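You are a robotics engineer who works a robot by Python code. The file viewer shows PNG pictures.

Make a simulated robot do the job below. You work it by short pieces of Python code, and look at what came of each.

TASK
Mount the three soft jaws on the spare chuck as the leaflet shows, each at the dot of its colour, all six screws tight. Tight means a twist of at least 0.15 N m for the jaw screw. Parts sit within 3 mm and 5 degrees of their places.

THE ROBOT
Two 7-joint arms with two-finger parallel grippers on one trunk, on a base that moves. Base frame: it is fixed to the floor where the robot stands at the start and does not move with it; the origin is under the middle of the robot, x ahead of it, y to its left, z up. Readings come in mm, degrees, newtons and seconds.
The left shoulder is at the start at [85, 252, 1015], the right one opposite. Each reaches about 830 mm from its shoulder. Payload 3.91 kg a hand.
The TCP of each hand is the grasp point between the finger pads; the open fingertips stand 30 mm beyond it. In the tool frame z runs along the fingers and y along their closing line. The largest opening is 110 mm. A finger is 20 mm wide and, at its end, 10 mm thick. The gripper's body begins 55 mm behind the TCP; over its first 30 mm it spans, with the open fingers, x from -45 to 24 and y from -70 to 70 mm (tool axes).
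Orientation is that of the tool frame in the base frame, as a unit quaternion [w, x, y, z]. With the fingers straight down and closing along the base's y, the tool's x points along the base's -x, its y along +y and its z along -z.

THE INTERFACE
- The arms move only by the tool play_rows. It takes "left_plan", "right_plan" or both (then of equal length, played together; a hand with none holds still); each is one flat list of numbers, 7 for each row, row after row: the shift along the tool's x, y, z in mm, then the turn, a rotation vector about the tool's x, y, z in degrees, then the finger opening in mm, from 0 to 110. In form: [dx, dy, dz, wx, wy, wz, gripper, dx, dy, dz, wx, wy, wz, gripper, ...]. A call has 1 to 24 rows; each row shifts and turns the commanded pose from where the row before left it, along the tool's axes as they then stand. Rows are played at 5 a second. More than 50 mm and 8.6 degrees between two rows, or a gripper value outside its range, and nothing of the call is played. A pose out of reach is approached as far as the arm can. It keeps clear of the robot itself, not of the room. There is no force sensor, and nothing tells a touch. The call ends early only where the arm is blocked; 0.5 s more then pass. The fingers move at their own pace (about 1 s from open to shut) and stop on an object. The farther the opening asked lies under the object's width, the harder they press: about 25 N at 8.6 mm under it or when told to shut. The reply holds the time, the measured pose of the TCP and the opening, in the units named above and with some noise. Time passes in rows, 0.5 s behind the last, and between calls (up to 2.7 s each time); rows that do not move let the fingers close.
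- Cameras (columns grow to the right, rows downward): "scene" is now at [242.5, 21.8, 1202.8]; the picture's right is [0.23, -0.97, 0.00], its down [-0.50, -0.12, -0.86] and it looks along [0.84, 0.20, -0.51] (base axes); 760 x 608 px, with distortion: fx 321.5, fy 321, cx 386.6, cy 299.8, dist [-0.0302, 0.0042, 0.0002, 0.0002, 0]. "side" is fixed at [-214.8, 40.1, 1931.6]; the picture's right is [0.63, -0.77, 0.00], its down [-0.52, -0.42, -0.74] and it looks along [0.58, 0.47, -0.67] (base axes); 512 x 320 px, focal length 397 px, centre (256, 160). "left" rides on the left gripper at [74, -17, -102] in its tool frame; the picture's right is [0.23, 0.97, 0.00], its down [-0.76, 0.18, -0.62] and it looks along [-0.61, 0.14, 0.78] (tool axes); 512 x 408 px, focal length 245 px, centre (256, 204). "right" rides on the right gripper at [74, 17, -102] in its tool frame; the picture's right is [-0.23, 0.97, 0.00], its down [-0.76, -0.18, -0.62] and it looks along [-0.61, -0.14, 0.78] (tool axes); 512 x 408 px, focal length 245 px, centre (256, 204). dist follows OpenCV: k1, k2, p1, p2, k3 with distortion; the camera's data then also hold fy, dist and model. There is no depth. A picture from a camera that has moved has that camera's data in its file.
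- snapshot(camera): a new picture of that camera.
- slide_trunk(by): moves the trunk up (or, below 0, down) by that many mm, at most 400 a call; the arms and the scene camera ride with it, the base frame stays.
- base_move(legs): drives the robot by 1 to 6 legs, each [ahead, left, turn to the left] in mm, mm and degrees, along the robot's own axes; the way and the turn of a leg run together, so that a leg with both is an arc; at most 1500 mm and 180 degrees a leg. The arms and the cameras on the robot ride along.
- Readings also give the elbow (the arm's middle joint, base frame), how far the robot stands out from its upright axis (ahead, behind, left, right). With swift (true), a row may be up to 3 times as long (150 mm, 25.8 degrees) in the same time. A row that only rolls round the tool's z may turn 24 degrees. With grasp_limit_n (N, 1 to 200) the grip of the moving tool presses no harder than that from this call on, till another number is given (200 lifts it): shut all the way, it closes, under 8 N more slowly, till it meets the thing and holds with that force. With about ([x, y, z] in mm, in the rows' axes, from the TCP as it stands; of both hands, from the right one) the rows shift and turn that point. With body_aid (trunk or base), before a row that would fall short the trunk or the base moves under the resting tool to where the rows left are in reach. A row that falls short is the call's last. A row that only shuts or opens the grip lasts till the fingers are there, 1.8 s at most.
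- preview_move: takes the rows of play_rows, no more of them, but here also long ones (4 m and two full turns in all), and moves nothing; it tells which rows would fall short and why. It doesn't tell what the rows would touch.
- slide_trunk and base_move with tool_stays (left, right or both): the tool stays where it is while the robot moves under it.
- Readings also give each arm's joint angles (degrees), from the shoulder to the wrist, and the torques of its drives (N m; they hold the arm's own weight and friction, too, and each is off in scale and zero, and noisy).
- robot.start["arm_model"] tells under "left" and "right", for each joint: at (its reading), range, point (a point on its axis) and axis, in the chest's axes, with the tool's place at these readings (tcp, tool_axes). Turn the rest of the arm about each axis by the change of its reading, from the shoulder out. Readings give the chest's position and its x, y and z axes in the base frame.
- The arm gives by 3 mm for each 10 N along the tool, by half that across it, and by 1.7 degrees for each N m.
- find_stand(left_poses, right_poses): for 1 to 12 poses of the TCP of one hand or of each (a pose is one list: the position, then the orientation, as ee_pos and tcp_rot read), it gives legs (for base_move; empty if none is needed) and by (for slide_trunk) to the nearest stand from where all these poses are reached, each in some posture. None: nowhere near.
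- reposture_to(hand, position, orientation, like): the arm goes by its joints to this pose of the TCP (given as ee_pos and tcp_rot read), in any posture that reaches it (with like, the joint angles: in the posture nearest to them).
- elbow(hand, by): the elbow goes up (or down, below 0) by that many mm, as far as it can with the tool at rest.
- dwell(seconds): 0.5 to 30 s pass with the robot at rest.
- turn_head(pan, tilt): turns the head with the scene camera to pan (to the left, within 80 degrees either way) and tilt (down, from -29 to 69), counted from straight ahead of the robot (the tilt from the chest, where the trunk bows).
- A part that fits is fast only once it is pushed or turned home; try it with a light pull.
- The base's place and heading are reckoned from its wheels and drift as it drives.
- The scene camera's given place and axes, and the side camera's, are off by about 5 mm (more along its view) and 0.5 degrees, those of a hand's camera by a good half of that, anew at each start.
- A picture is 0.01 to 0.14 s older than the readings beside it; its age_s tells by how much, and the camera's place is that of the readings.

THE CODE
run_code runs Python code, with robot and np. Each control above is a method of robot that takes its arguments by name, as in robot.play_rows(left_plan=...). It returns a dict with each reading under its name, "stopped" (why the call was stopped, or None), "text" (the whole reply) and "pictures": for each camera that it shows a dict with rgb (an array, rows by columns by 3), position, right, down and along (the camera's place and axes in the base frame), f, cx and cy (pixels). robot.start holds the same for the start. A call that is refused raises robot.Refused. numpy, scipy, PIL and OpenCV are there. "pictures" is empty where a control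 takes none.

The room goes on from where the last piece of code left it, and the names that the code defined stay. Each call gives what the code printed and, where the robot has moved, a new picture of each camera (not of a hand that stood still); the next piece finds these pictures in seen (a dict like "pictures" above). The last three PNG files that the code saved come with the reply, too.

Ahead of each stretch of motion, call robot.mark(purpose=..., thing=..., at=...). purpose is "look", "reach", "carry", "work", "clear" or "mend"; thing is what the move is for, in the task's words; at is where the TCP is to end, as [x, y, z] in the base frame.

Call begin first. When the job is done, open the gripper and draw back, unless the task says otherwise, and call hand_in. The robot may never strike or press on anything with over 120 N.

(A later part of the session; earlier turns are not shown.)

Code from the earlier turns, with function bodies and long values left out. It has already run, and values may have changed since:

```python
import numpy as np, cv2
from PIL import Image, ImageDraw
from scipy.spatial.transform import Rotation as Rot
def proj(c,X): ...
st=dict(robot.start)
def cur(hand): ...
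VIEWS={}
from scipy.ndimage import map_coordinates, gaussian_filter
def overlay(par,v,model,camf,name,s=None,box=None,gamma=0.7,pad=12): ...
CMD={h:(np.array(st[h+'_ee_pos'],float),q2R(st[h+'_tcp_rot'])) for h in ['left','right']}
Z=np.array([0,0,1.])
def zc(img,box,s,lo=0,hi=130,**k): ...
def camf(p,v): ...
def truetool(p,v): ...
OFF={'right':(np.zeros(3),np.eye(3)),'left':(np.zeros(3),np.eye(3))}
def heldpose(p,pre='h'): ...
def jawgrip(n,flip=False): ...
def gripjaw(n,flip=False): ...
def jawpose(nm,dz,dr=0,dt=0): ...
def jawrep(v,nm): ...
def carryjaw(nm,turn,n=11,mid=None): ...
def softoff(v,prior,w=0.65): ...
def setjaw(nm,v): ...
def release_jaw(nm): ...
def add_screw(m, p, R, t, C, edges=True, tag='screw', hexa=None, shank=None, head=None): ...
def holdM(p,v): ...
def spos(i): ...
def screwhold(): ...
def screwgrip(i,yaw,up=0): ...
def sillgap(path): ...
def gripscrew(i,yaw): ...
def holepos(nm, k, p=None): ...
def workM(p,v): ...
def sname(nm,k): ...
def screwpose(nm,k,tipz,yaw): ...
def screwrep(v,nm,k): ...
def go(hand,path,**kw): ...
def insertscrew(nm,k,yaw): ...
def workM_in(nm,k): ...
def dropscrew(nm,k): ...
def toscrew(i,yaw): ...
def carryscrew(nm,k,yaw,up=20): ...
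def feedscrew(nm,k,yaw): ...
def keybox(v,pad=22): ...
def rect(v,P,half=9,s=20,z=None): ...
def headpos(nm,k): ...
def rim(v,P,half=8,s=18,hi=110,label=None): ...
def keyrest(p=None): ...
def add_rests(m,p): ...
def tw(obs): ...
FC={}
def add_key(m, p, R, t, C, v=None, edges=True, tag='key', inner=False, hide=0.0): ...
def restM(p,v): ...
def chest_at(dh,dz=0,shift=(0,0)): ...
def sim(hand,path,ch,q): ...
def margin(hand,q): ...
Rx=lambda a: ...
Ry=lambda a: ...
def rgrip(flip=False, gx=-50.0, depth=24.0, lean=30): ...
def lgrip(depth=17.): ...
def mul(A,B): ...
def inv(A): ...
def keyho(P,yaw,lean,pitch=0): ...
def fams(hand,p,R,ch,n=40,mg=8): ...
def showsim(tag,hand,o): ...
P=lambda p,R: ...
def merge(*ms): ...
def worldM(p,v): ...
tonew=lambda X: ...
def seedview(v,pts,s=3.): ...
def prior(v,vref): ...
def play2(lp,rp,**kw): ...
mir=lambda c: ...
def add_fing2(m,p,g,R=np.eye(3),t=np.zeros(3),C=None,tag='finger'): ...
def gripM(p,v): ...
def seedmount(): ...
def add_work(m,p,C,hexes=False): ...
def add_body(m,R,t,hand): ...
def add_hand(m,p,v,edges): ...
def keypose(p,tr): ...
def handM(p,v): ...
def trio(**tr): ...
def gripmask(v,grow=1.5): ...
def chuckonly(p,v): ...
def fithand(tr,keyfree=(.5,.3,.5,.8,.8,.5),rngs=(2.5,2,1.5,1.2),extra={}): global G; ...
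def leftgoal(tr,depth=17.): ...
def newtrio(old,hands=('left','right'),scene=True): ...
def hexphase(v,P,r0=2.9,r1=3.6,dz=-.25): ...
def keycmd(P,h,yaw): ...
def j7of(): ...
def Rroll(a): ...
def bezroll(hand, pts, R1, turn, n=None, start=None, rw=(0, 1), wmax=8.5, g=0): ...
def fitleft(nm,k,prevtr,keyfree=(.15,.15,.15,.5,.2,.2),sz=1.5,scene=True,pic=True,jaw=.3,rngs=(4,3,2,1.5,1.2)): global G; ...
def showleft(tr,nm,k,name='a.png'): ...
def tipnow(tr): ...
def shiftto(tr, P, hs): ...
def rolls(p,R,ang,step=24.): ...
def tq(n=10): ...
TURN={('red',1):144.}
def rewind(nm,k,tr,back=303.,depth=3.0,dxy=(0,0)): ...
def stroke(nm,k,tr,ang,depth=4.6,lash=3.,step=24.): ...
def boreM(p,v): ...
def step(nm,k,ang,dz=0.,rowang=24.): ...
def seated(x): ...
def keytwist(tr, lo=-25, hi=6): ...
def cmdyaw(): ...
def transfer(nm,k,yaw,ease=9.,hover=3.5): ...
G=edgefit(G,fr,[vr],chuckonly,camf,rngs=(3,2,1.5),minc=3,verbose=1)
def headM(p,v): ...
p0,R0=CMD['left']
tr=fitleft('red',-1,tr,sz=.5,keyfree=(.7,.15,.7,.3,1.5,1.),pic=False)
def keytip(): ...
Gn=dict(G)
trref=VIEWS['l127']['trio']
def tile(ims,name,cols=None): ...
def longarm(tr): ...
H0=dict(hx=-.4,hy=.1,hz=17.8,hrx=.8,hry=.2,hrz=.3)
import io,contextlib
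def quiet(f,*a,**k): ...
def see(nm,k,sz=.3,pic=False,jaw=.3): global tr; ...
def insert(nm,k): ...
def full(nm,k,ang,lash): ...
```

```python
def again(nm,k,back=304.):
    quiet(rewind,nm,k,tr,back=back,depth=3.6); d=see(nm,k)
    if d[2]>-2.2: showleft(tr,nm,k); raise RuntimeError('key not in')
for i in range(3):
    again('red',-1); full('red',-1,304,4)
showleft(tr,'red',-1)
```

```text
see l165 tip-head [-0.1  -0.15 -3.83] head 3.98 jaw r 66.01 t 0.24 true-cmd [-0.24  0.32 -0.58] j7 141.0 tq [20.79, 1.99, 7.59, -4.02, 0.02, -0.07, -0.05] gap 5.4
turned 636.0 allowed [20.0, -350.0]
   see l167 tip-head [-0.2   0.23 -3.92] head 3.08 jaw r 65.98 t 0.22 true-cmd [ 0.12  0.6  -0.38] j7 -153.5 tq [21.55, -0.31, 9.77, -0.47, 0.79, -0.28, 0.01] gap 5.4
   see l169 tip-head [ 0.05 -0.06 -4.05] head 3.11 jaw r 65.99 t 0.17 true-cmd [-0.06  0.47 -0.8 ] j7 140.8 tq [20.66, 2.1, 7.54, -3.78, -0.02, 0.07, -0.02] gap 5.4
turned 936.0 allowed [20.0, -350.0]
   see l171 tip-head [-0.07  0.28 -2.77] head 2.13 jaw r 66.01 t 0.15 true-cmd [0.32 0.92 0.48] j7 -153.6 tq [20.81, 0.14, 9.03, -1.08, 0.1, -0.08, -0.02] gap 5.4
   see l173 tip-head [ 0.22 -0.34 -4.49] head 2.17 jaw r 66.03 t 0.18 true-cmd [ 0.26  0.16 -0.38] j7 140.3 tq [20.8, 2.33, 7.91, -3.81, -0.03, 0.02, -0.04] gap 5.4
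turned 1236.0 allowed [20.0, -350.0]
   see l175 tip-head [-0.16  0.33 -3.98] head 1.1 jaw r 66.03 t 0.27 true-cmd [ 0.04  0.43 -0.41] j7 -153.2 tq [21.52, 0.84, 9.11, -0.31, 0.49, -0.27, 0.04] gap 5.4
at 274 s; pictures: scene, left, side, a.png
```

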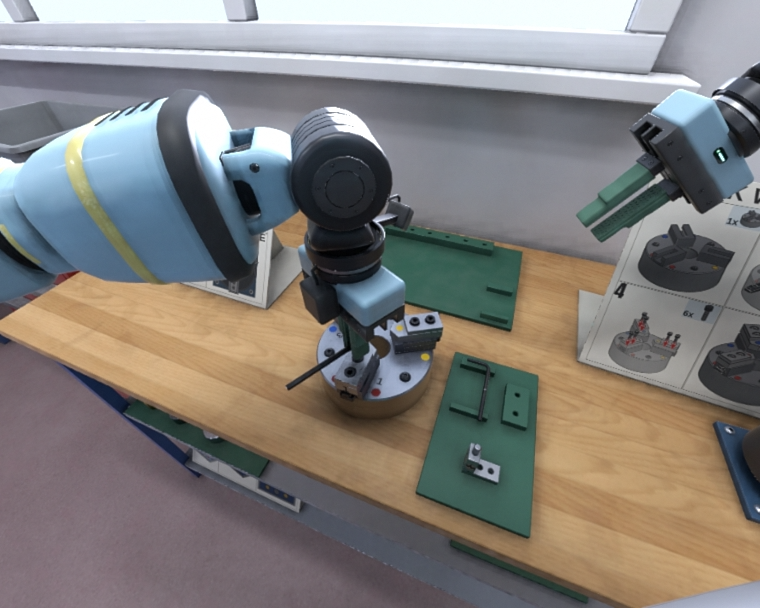

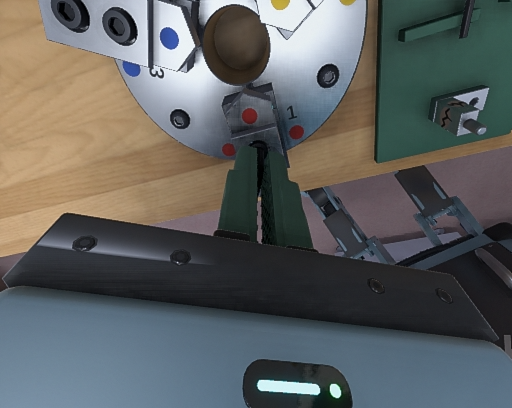

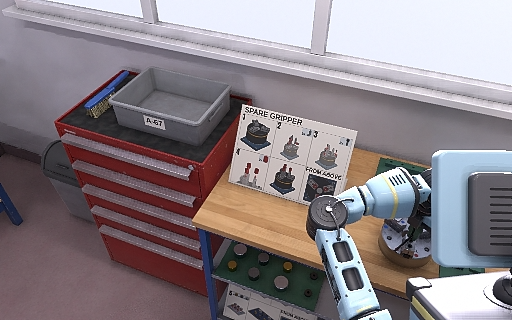

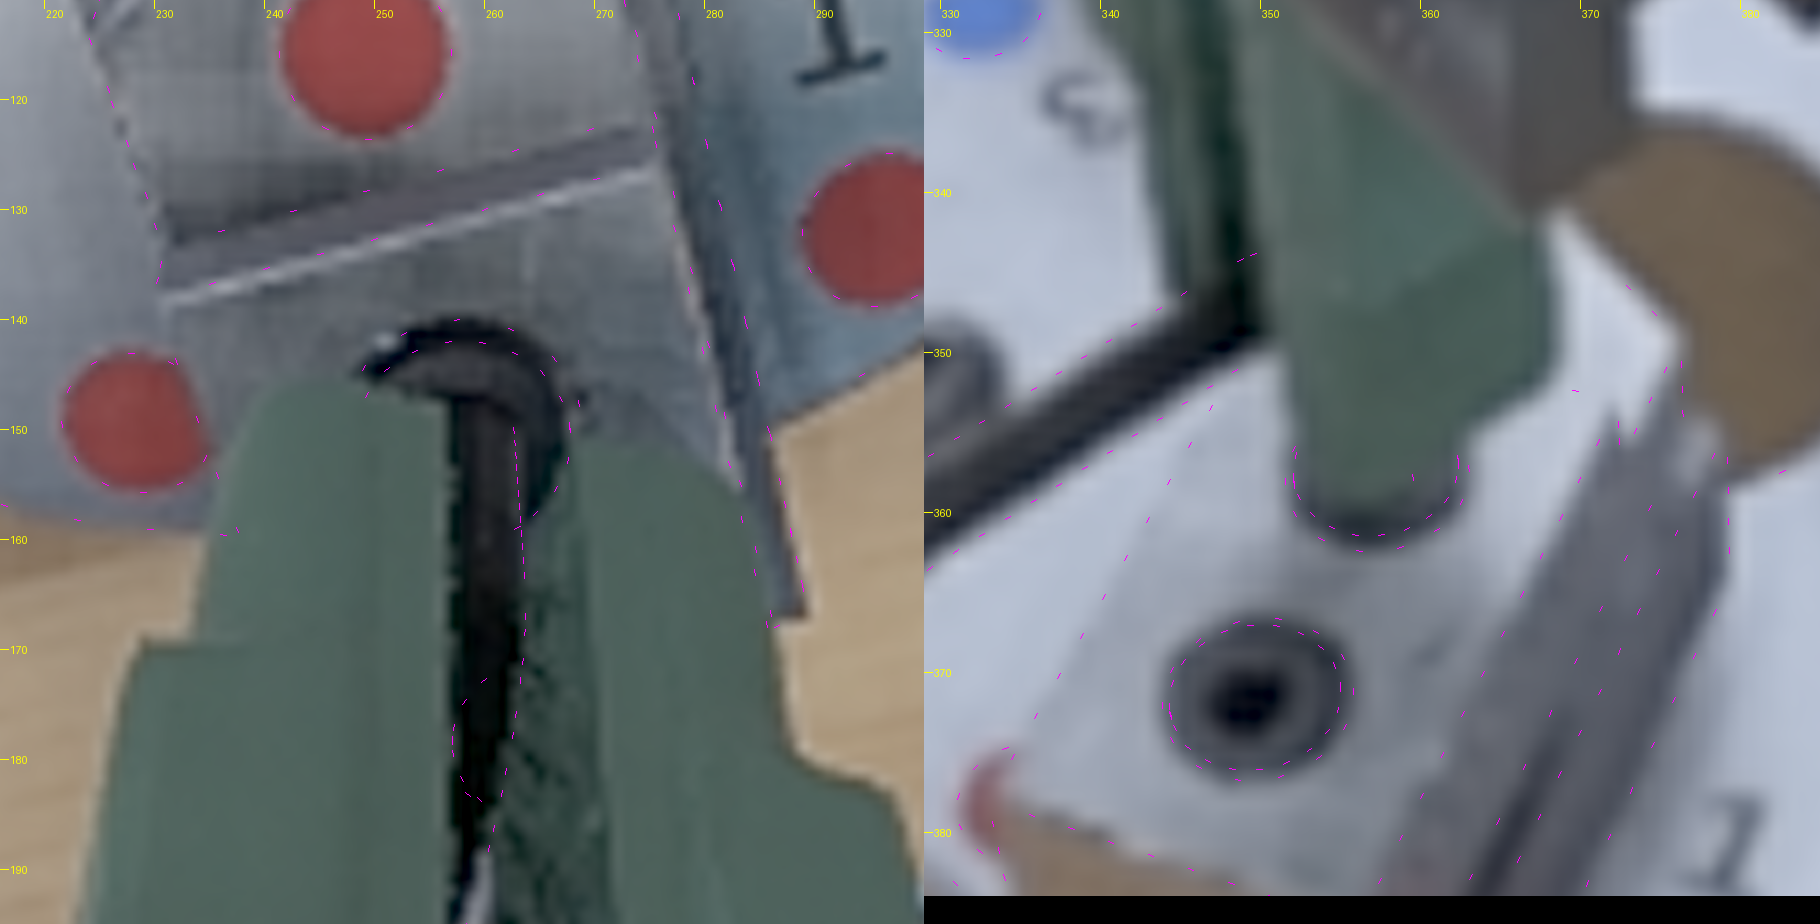

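```python
def tight(x): return x[0]<-.17 and x[1]>5.65 or x[1]>6.1 or x[3]
def finish(nm,k,plan,lash=4.,last=12.):
    d=tipnow(tr)-headpos(nm,k); TURN[(nm,k)]-=lash; dz=max(0,4.7+d[2]); x=None
    for goal in plan:
        x=step(nm,k,goal-TURN[(nm,k)],dz=dz); dz=0
        if tight(x) or x[0]<-.12: break
    while not tight(x):
        if j7of()-last<-169: print('end of the wrist'); return False
        x=step(nm,k,last if x[0]>-.12 else 5.)
    return True
again('red',-1)
ok=finish('red',-1,[1284,1332,1380,1404,1428]); print(ok)
if ok: G[sname('red',-1)+'z']=.5
d=see('red',-1,pic=True)
```

```text
see l177 tip-head [ 0.11  0.02 -3.48] head 1.11 jaw r 66.09 t 0.19 true-cmd [ 0.02  0.48 -0.28] j7 140.1 tq [20.47, 2.95, 7.46, -4.33, -0.16, -0.3, -0.04] gap 5.4
red -1 turned 1284 j7 91.3 torque -0.03 gap 5.4 lag -0.32 
red -1 turned 1332 j7 46.0 torque -0.05 gap 5.4 lag -0.14 
red -1 turned 1380 j7 0.0 torque -0.09 gap 5.4 lag 0.03 
red -1 turned 1404 j7 -23.4 torque 0.06 gap 5.4 lag 0.09 
red -1 turned 1428 j7 -46.9 torque -0.03 gap 5.4 lag 0.09 
red -1 turned 1440 j7 -58.6 torque -0.06 gap 5.4 lag 0.18 
red -1 turned 1452 j7 -70.4 torque -0.11 gap 5.5 lag 0.36 
red -1 turned 1464 j7 -82.3 torque -0.27 gap 6.0 lag 0.25 
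True
   see l179 tip-head [-0.35  0.31 -4.04] head 0.47 jaw r 65.94 t 0.07 true-cmd [ 0.25  1.2  -0.26] j7 -82.3 tq [21.71, 0.54, 9.05, -1.37, 0.11, -0.41, -0.27] gap 6.0
at 283 s; pictures: scene, left, side, a.png
```

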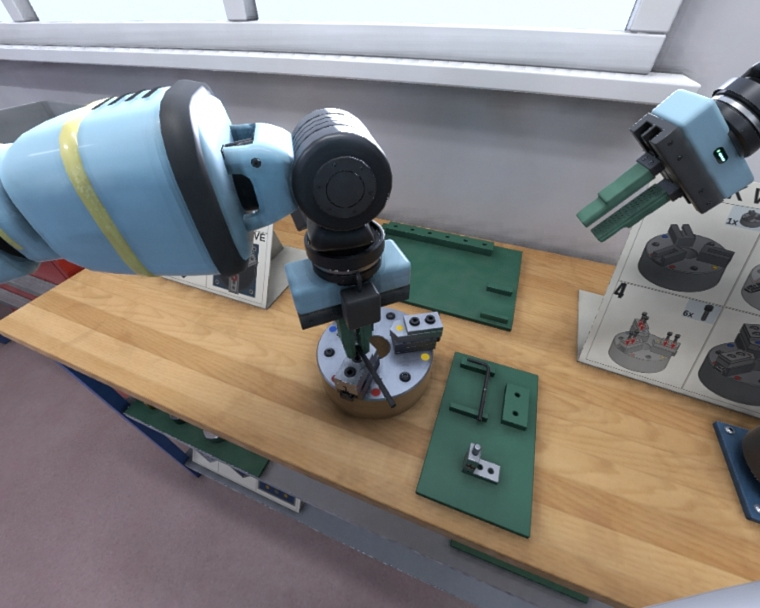

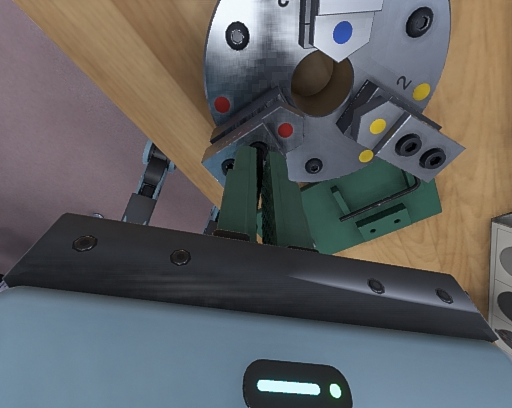

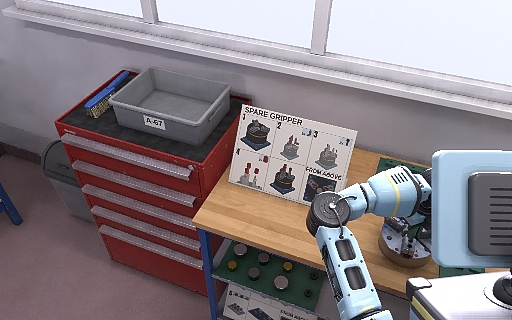

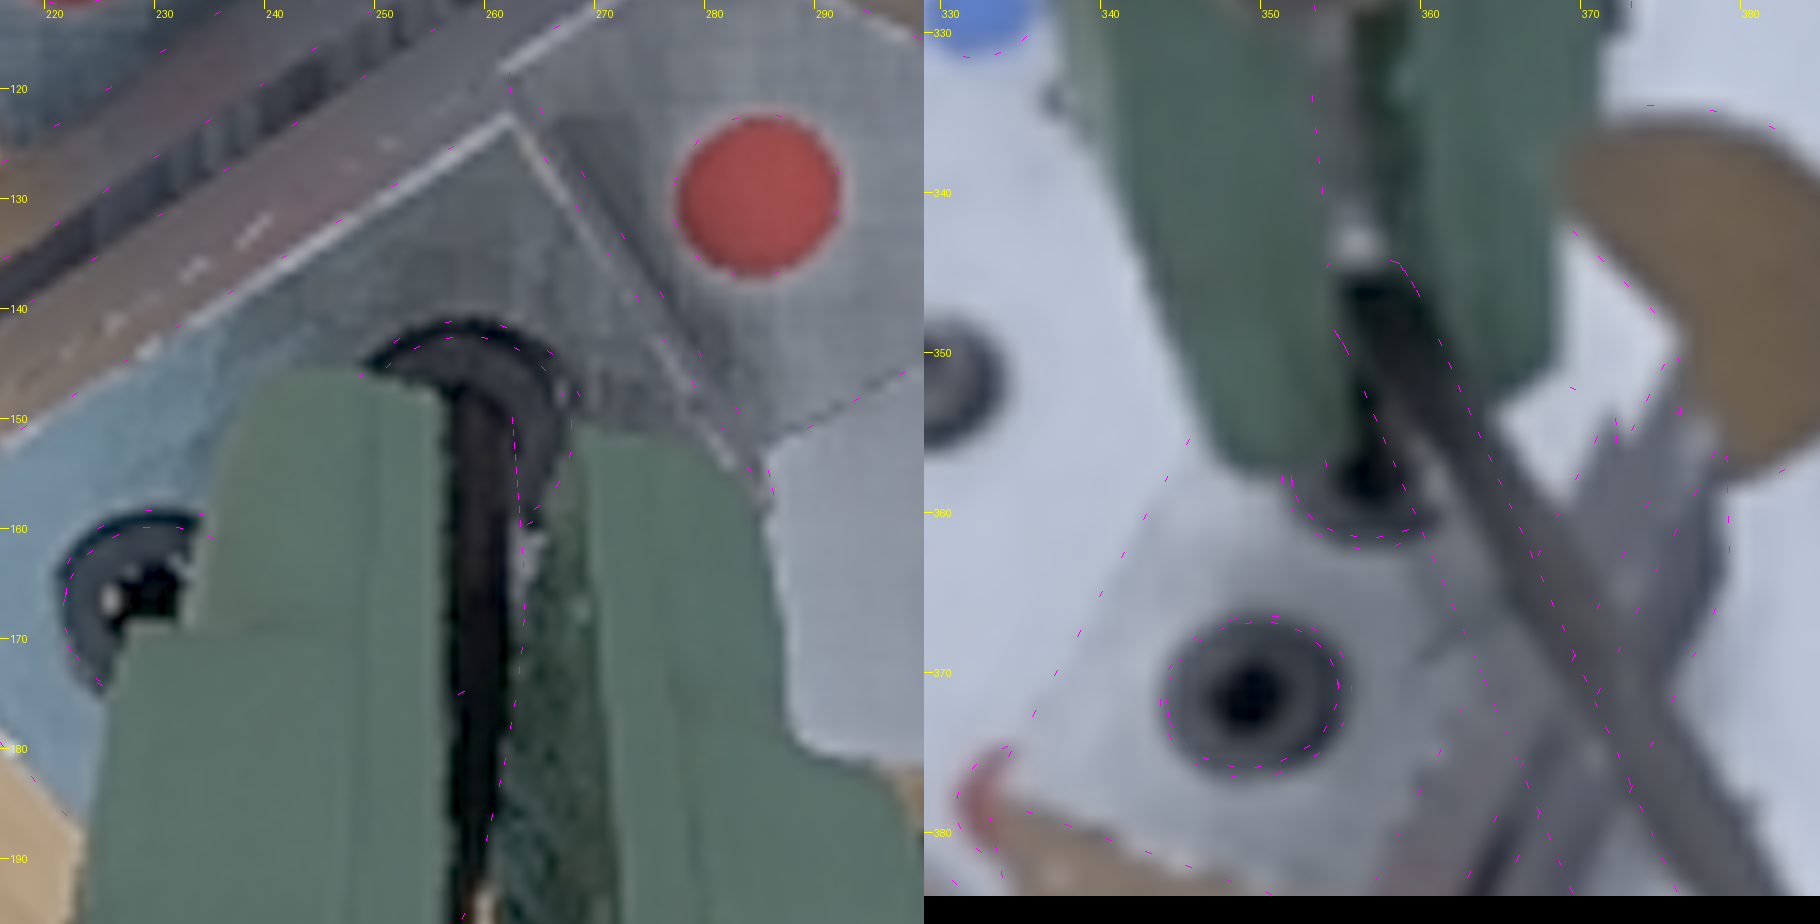

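```python
def pullout(nm,k):
    g=st['left_finger_gap']; ease=max(0,2.5+(g-5.45)/.18)+7.5; p0,R0=CMD['left']; R1=R0@Rroll(-ease); z0=cur('left')[0][2]
    robot.mark(purpose='clear',thing='hex key out of the screw',at=[float(x) for x in p0+Z*6])
    quiet(go,'left',[(p0,R1,0),(p0+Z*1,R1,0),(p0+Z*3.5,R1,0),(p0+Z*6,R1,0)])
    print('eased',round(ease,1),'err',cur('left')[0]-CMD['left'][0],'tq',st['left_joint torques'],'gap',st['left_finger_gap'])
    return (cur('left')[0]-CMD['left'][0])[2]>-2.3 and st['left_joint torques'][0]<25
free=pullout('red',-1); print(free)
d=see('red',-1,pic=True)
```

```text
eased 13.1 err [-0.29  0.78  0.5 ] tq [22.52, 1.49, 9.42, -1.97, 0.1, -0.1, -0.04] gap 5.3
True
   see l181 tip-head [-0.64  0.49  2.31] head 0.5 jaw r 66.03 t 0.06 true-cmd [0.   1.34 0.11] j7 -70.0 tq [22.52, 1.49, 9.42, -1.97, 0.1, -0.1, -0.04] gap 5.3
at 285 s; pictures: scene, left, side, a.png
```

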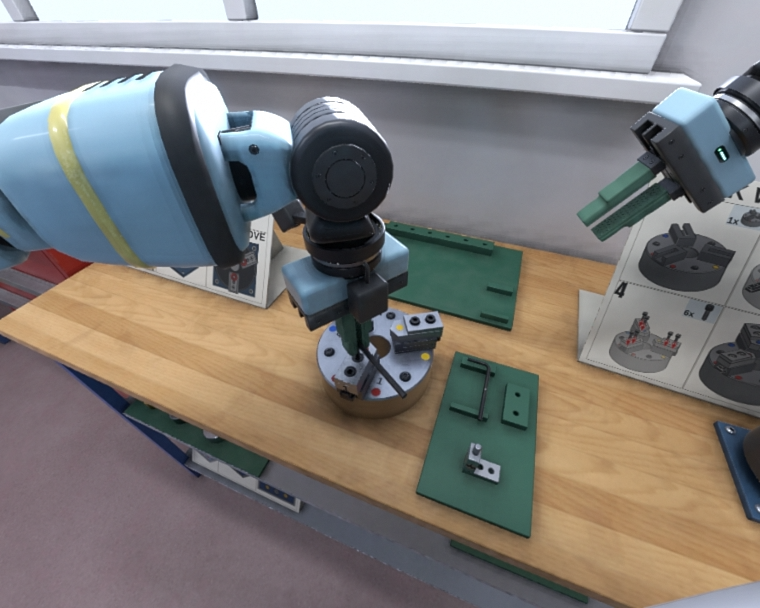

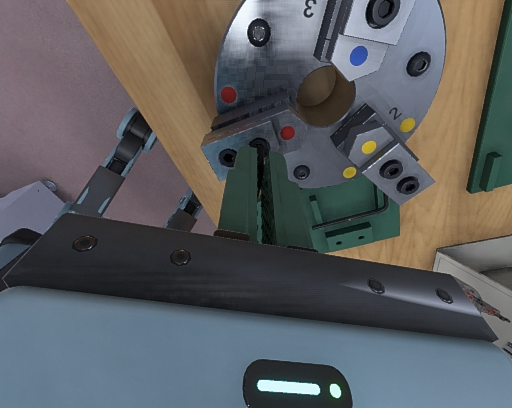

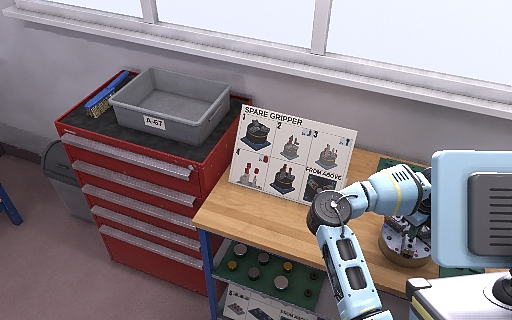

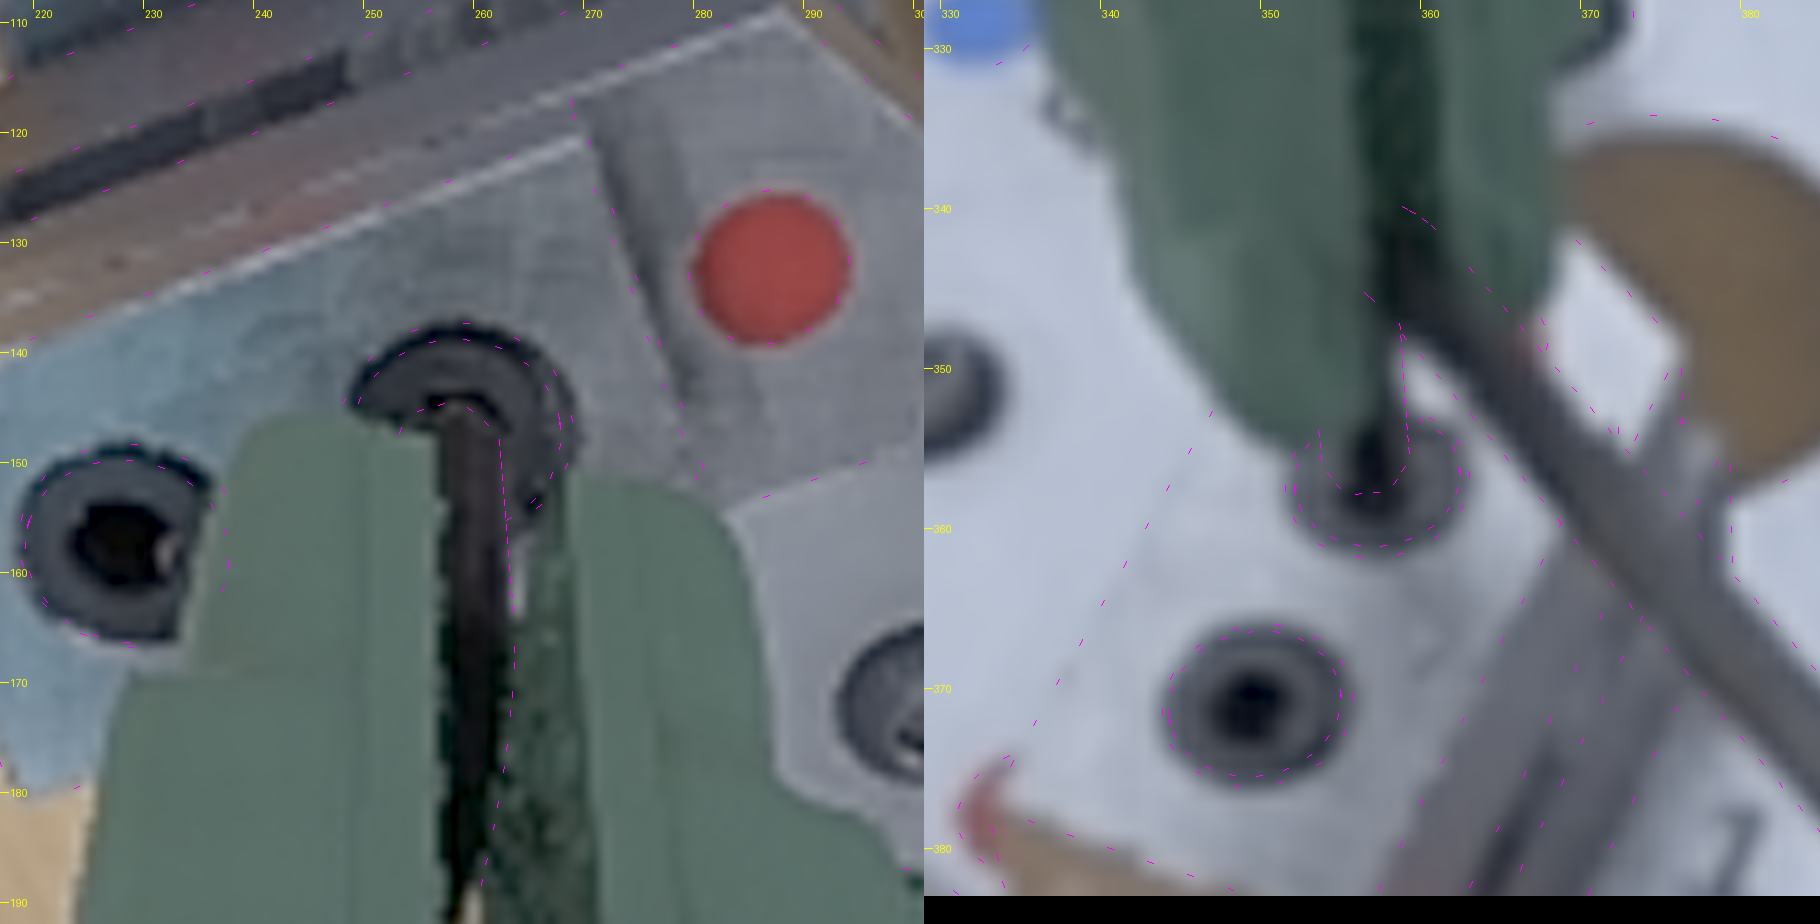

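```python
G['wro_z']=.5; G['wro_x']=-.2; G['wro_y']=0.
OFF['left']=(np.array([0.,1.05,-.1]),Rot.from_rotvec([.1,.1,0],degrees=True).as_matrix())
p,R=keycmd(headpos('red',1),0,-111.); p0,R0=CMD['left']
robot.mark(purpose='mend',thing='red outer jaw screw (check it is still tight)',at=[float(x) for x in p-Z*4])
quiet(go,'left',bezroll('left',[p0+Z*3,p+Z*6,p+Z*2.5],R,-111-cmdyaw(),n=3))
d=see('red',1)
quiet(go,'left',shiftto(tr,headpos('red',1),(.5,-1.5,-3.,-4.2))); d=see('red',1,pic=True)
```

```text
see l183 tip-head [ 0.29 -0.17  2.7 ] head 0.39 jaw r 66.03 t 0.09 true-cmd [ 0.67  1.   -0.01] j7 -70.2 tq [21.65, 0.51, 9.17, -1.82, 0.0, -0.06, 0.0] gap 5.3
   see l185 tip-head [ 0.45 -0.06  0.11] head 0.38 jaw r 66.10 t 0.09 true-cmd [0.78 0.77 4.29] j7 -70.2 tq [16.91, 0.28, 5.32, -0.57, -0.05, 0.38, 0.07] gap 5.3
at 287 s; pictures: scene, left, side, a.png
```

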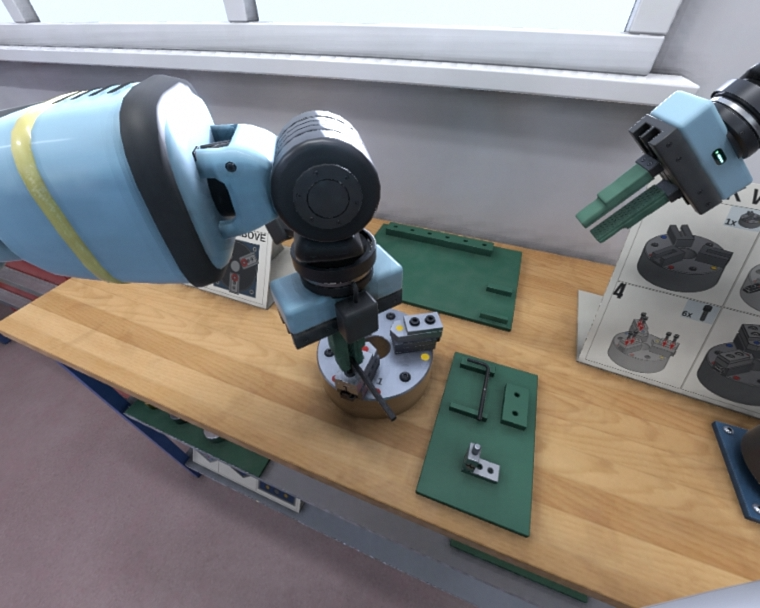

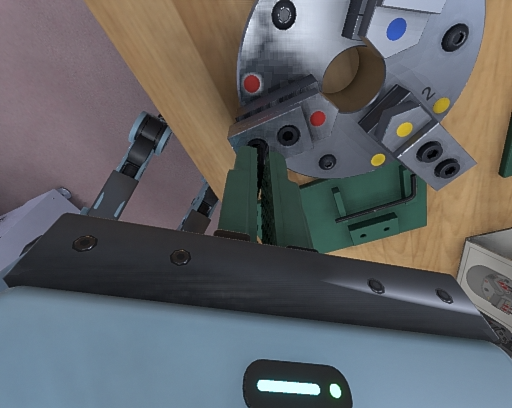

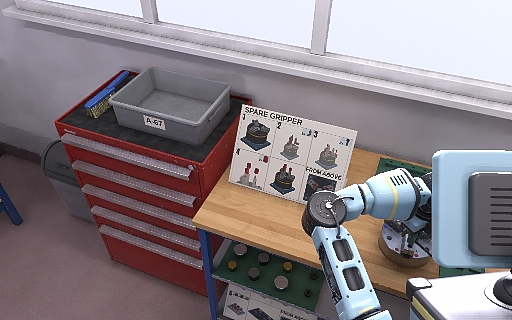

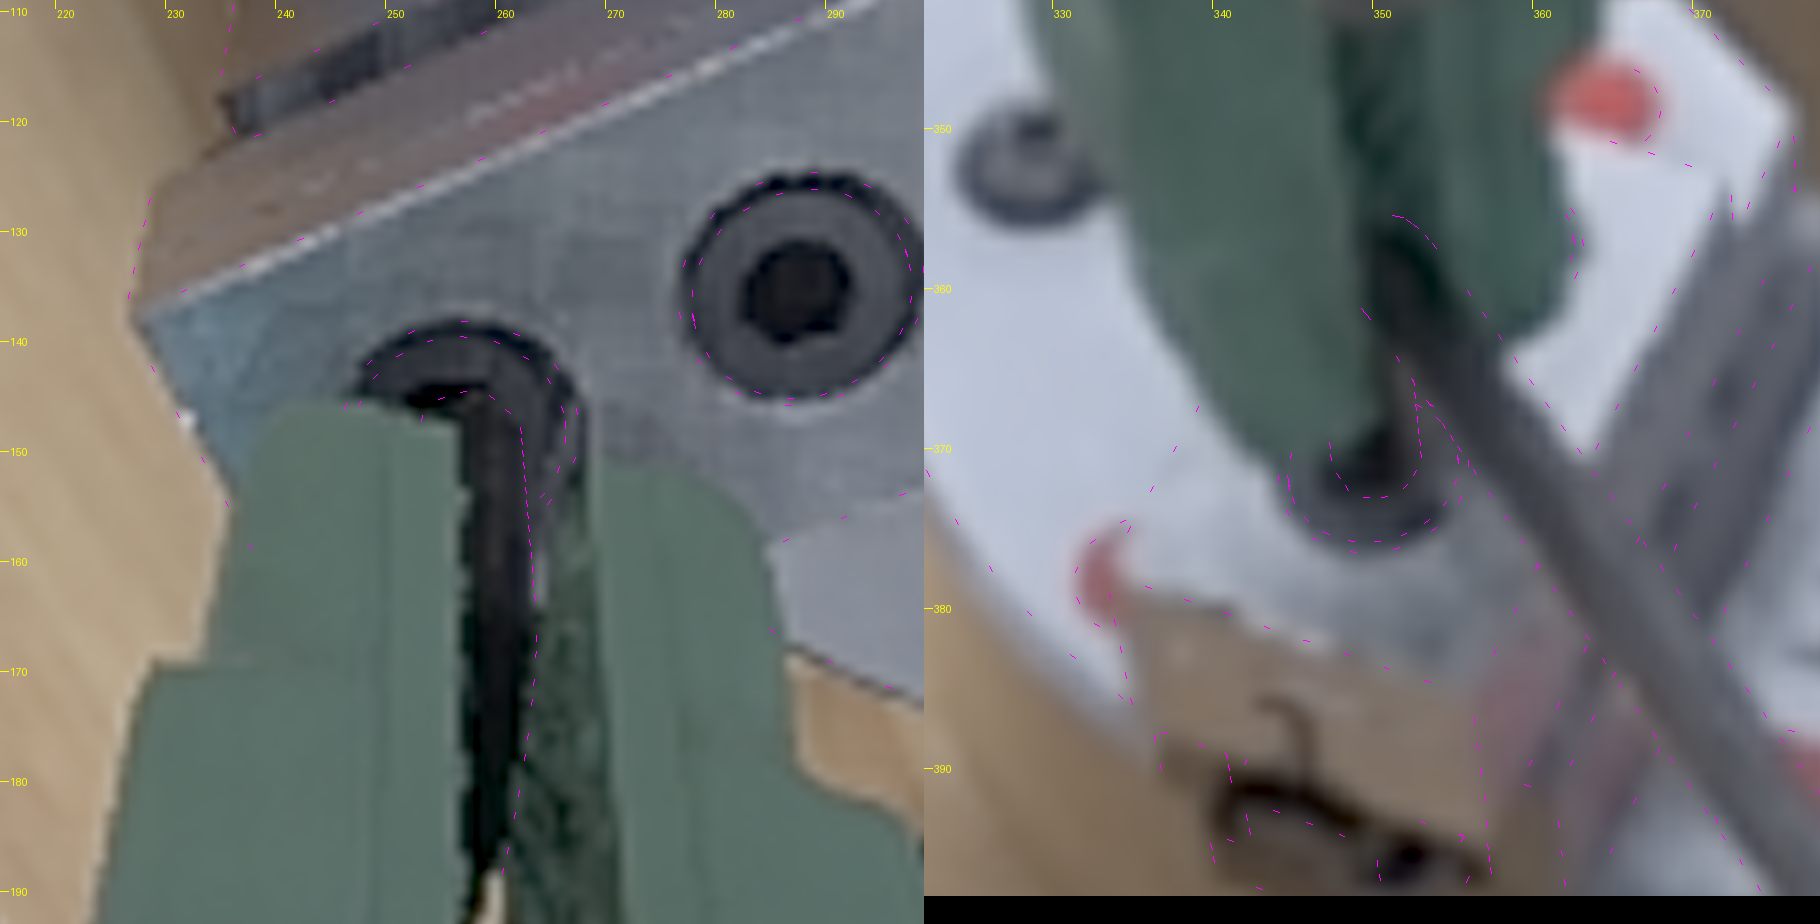

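```python
G['wro_x']=-.7; G['wro_y']=.15
p0,R0=CMD['left']; s_=np.array([-1.0,.35,0])
quiet(go,'left',[(p0+Z*4.5,R0,0),(p0+Z*5.3+s_,R0,0),(p0+Z*3+s_,R0,0),(p0+Z*1.5+s_,R0,0),(p0+Z*.5+s_,R0,0)])
d=see('red',1,pic=True)
```

```text
see l187 tip-head [-0.99  0.09  0.34] head 0.24 jaw r 66.03 t 0.09 true-cmd [0.47 0.68 3.89] j7 -70.0 tq [16.7, 0.35, 6.15, -0.77, -0.03, 0.33, 0.02] gap 5.3
at 288 s; pictures: scene, side, a.png
```

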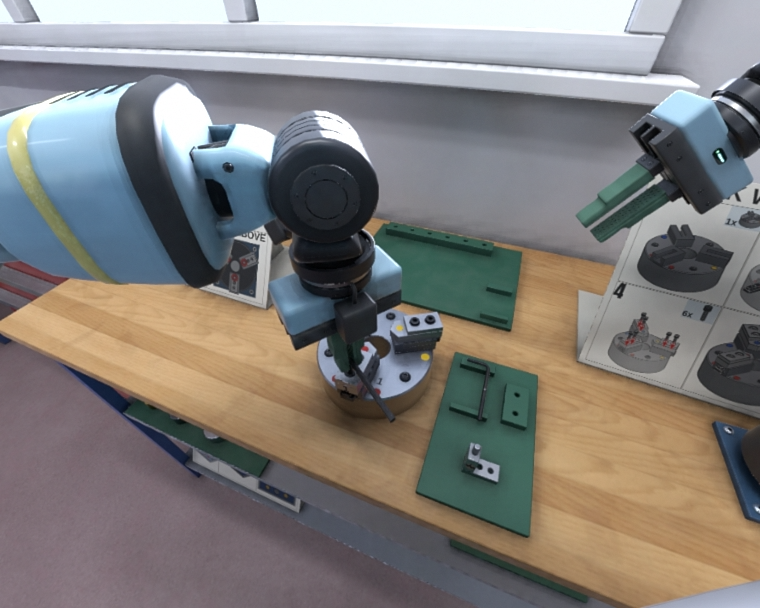

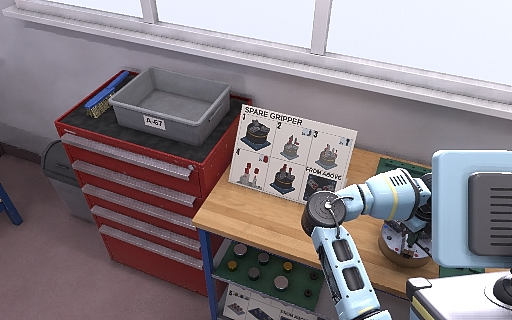

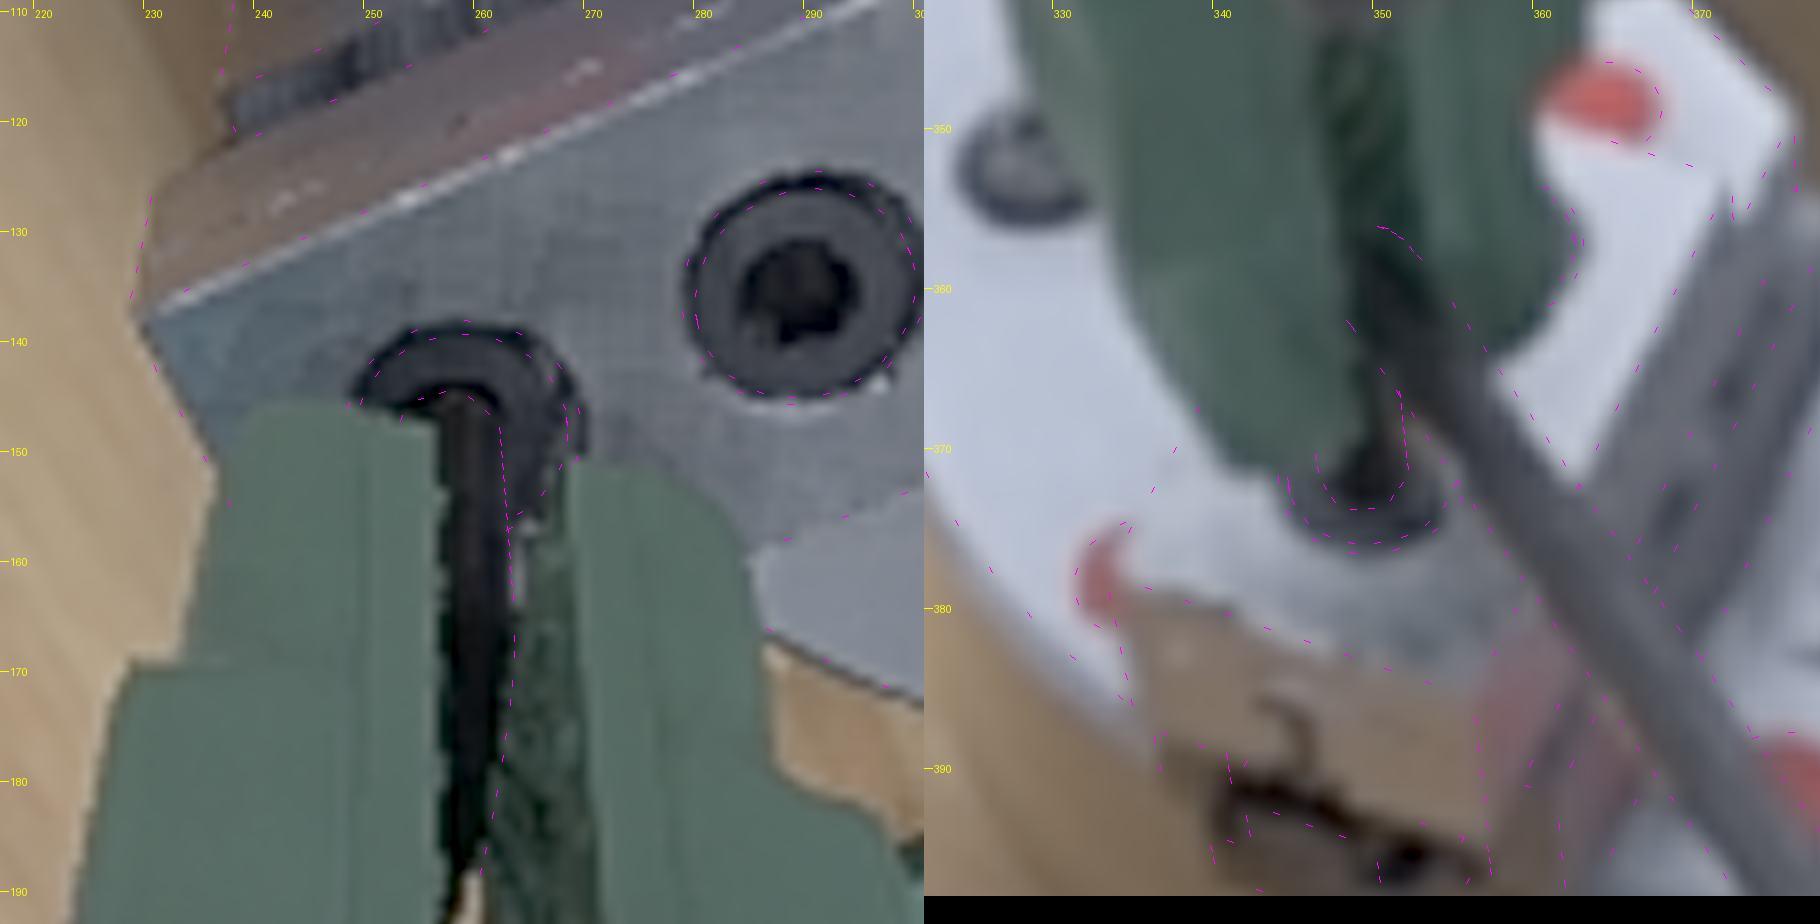

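```python
def sockfit(v,P,r=4.6):
    # centre from the dark blob, then the sixth harmonic of its outline
    s_=20; im=rect(v,P,6.5,s_).mean(2); n=im.shape[0]; xs=(np.arange(n)+.5)/s_-6.5; X,Y=np.meshgrid(xs,-xs); c=np.zeros(2)
    for it in range(4):
        rr=np.hypot(X-c[0],Y-c[1]); hi=np.median(im[(rr>4.3)&(rr<5.3)]); w=((im<hi*.6)&(rr<4.5))|(rr<2.3); c=np.array([X[w].mean(),Y[w].mean()])
    out=[]
    for r0,r1 in((2.9,3.6),(2.7,3.3)):
        x=hexphase(v,P+[*c,0],r0,r1,dz=0); out.append(None if x is None else (round(float(np.degrees(np.angle(x[0]))/6%60),1),round(float(abs(x[0])),2)))
    return c.round(2),out
for v in('l183','l185','l187'): print('inner',v,sockfit(v,holepos('red',-1)+Z*.4))
for v in('l155','l158'): print('outer',v,sockfit(v,holepos('red',1)+Z*.4))
tile([rim(v,holepos('red',k)+Z*.4,s=22,hi=70) for v,k in(('l183',-1),('l185',-1),('l187',-1),('l158',1),('l181',1))],'a.png')
print(cmdyaw())
```

```text
inner l183 (array([-0.29,  0.  ]), [(17.5, 0.05), (19.5, 0.06)])
inner l185 (array([-0.42,  0.12]), [(10.7, 0.06), (11.0, 0.11)])
inner l187 (array([-0.43,  0.1 ]), [(8.4, 0.11), (10.7, 0.16)])
outer l155 (array([-0.73,  0.18]), [(8.3, 0.13), (8.7, 0.2)])
outer l158 (array([-0.74,  0.18]), [(8.6, 0.14), (8.9, 0.21)])
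-111.0000648516199
at 288 s; pictures: a.png
```

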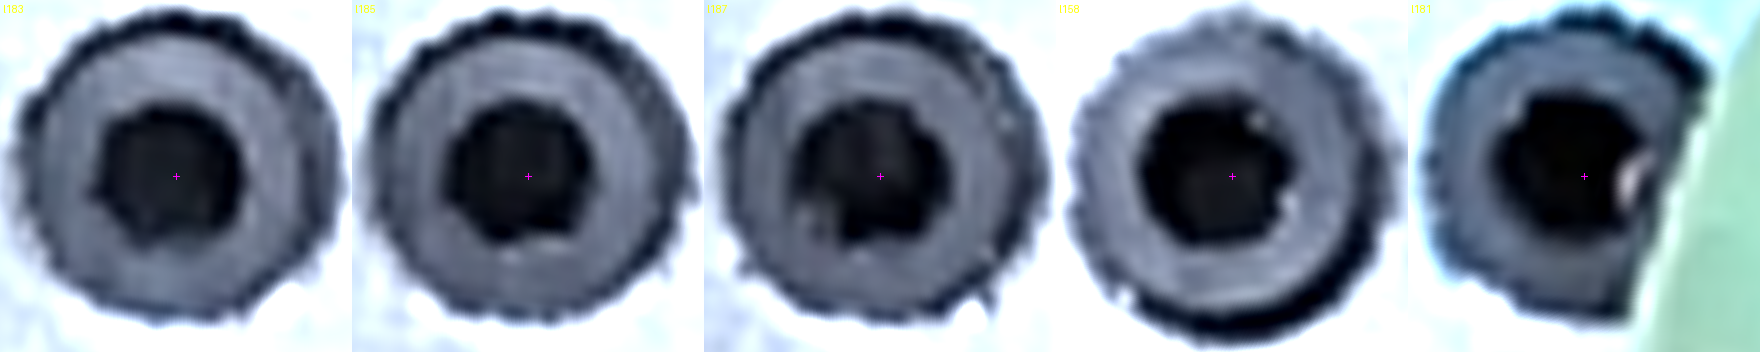

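```python
p0,R0=CMD['left']; s_=np.array([.35,.35,0]); p=p0+s_+Z*.8
quiet(go,'left',[(p0+s_+Z*3.6,R0@Rroll(2),0),(p+Z*1.,R0@Rroll(4),0),(p,R0@Rroll(6),0),(p,R0@Rroll(8),0)])
d=see('red',1,pic=True)
```

```text
see l189 tip-head [-0.92 -0.06  0.16] head 0.22 jaw r 65.96 t 0.12 true-cmd [0.16 0.2  2.88] j7 -77.8 tq [19.02, 0.47, 6.23, -0.72, -0.07, -0.77, 0.03] gap 5.3
at 289 s; pictures: scene, left, side, a.png
```

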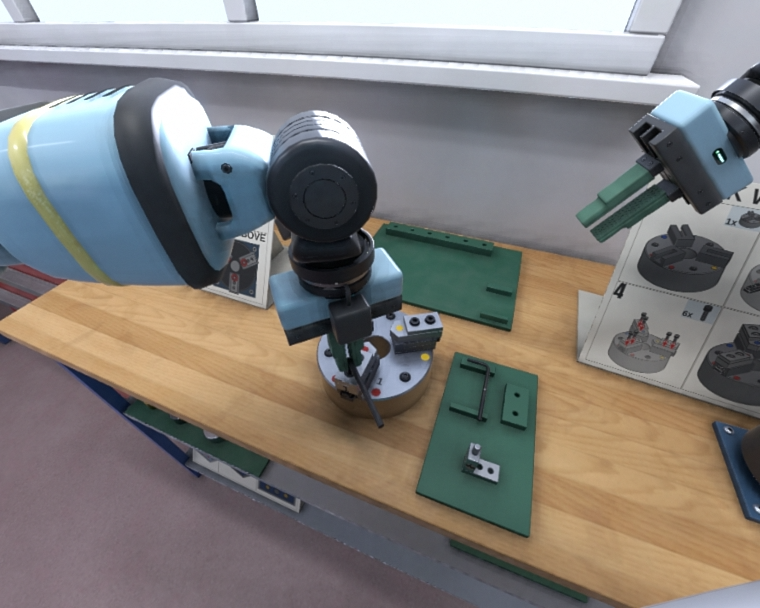

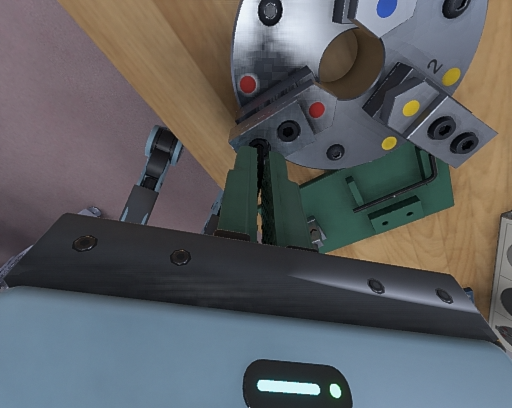

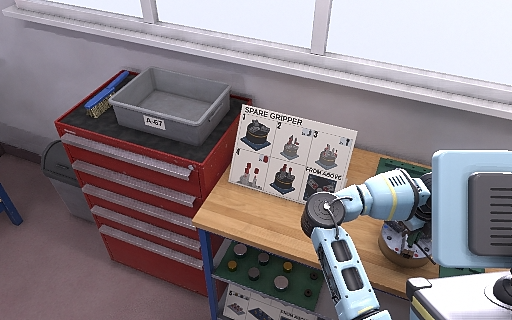

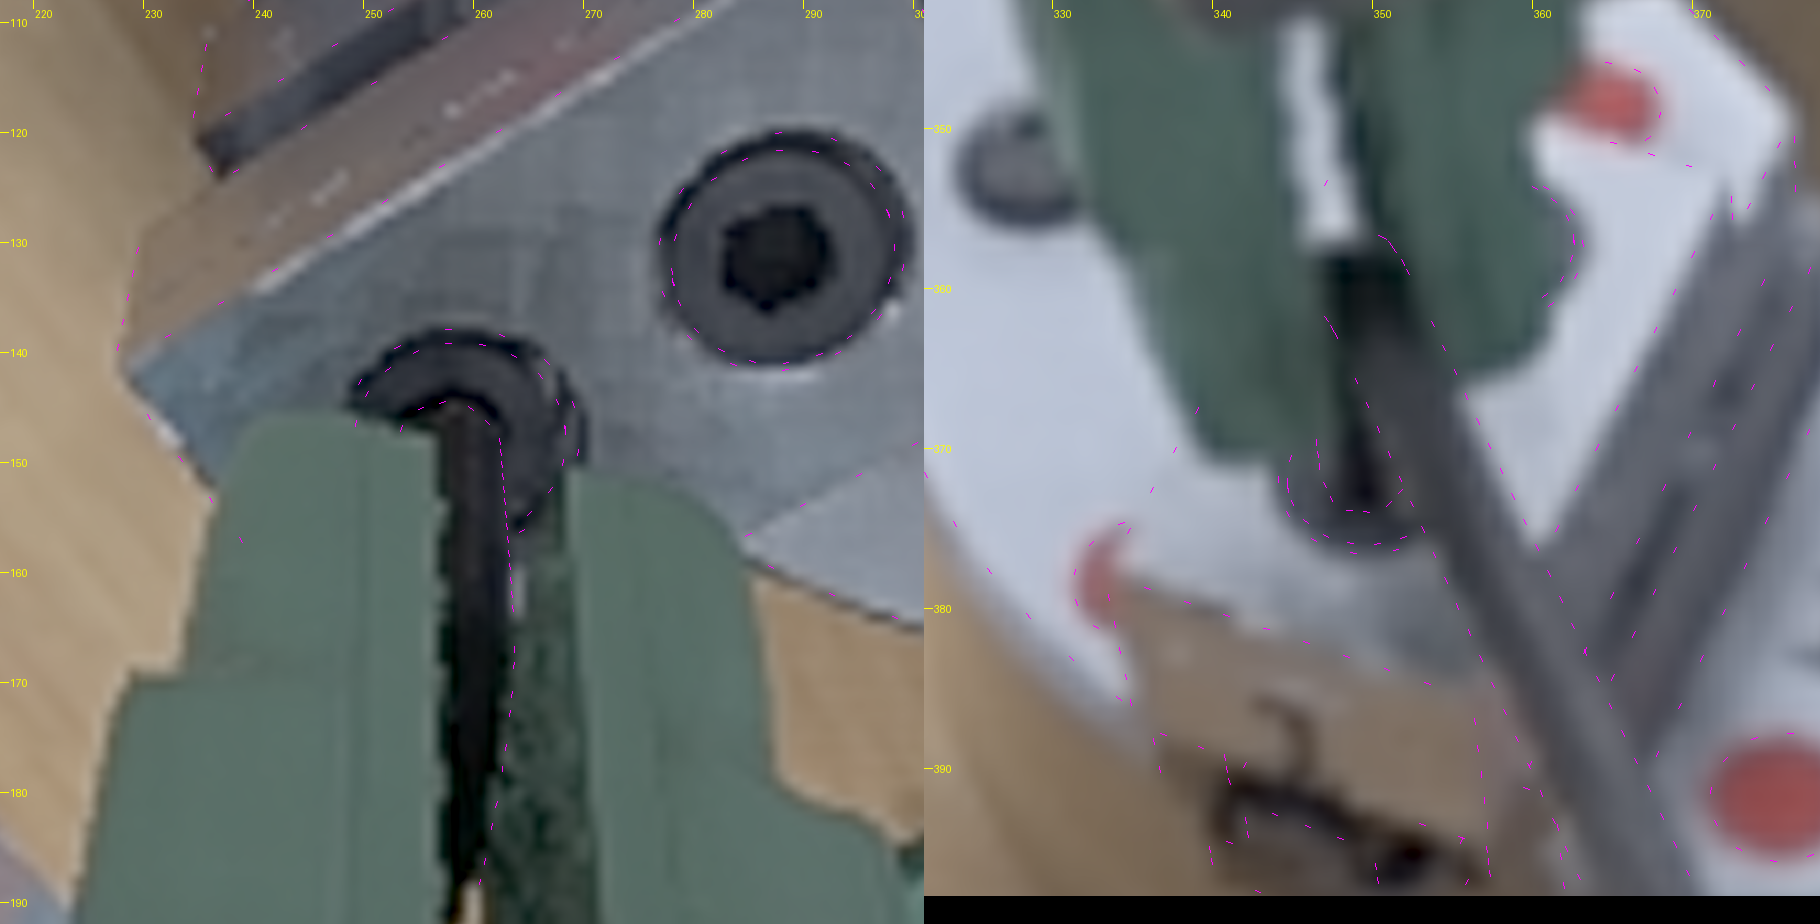

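```python
p0,R0=CMD['left']; p=p0+np.array([-.3,-.05,4.3]); R1=R0@Rroll(-3)
quiet(go,'left',[(p0+Z*3.5,R0,0),(p,R1,0)])
G['wro_x']=G['wro_y']=0.; d=see('red',1,pic=True); print('tip-hole',tipnow(tr)-holepos('red',1))
```

```text
see l191 tip-head [-1.41  0.27  1.29] head 0.18 jaw r 66.02 t 0.09 true-cmd [-0.08  0.46 -0.32] j7 -74.8 tq [22.19, 1.17, 9.28, -1.24, -0.02, 0.13, -0.01] gap 5.3
tip-hole [-1.53  0.25  1.47]
at 290 s; pictures: scene, left, side, a.png
```

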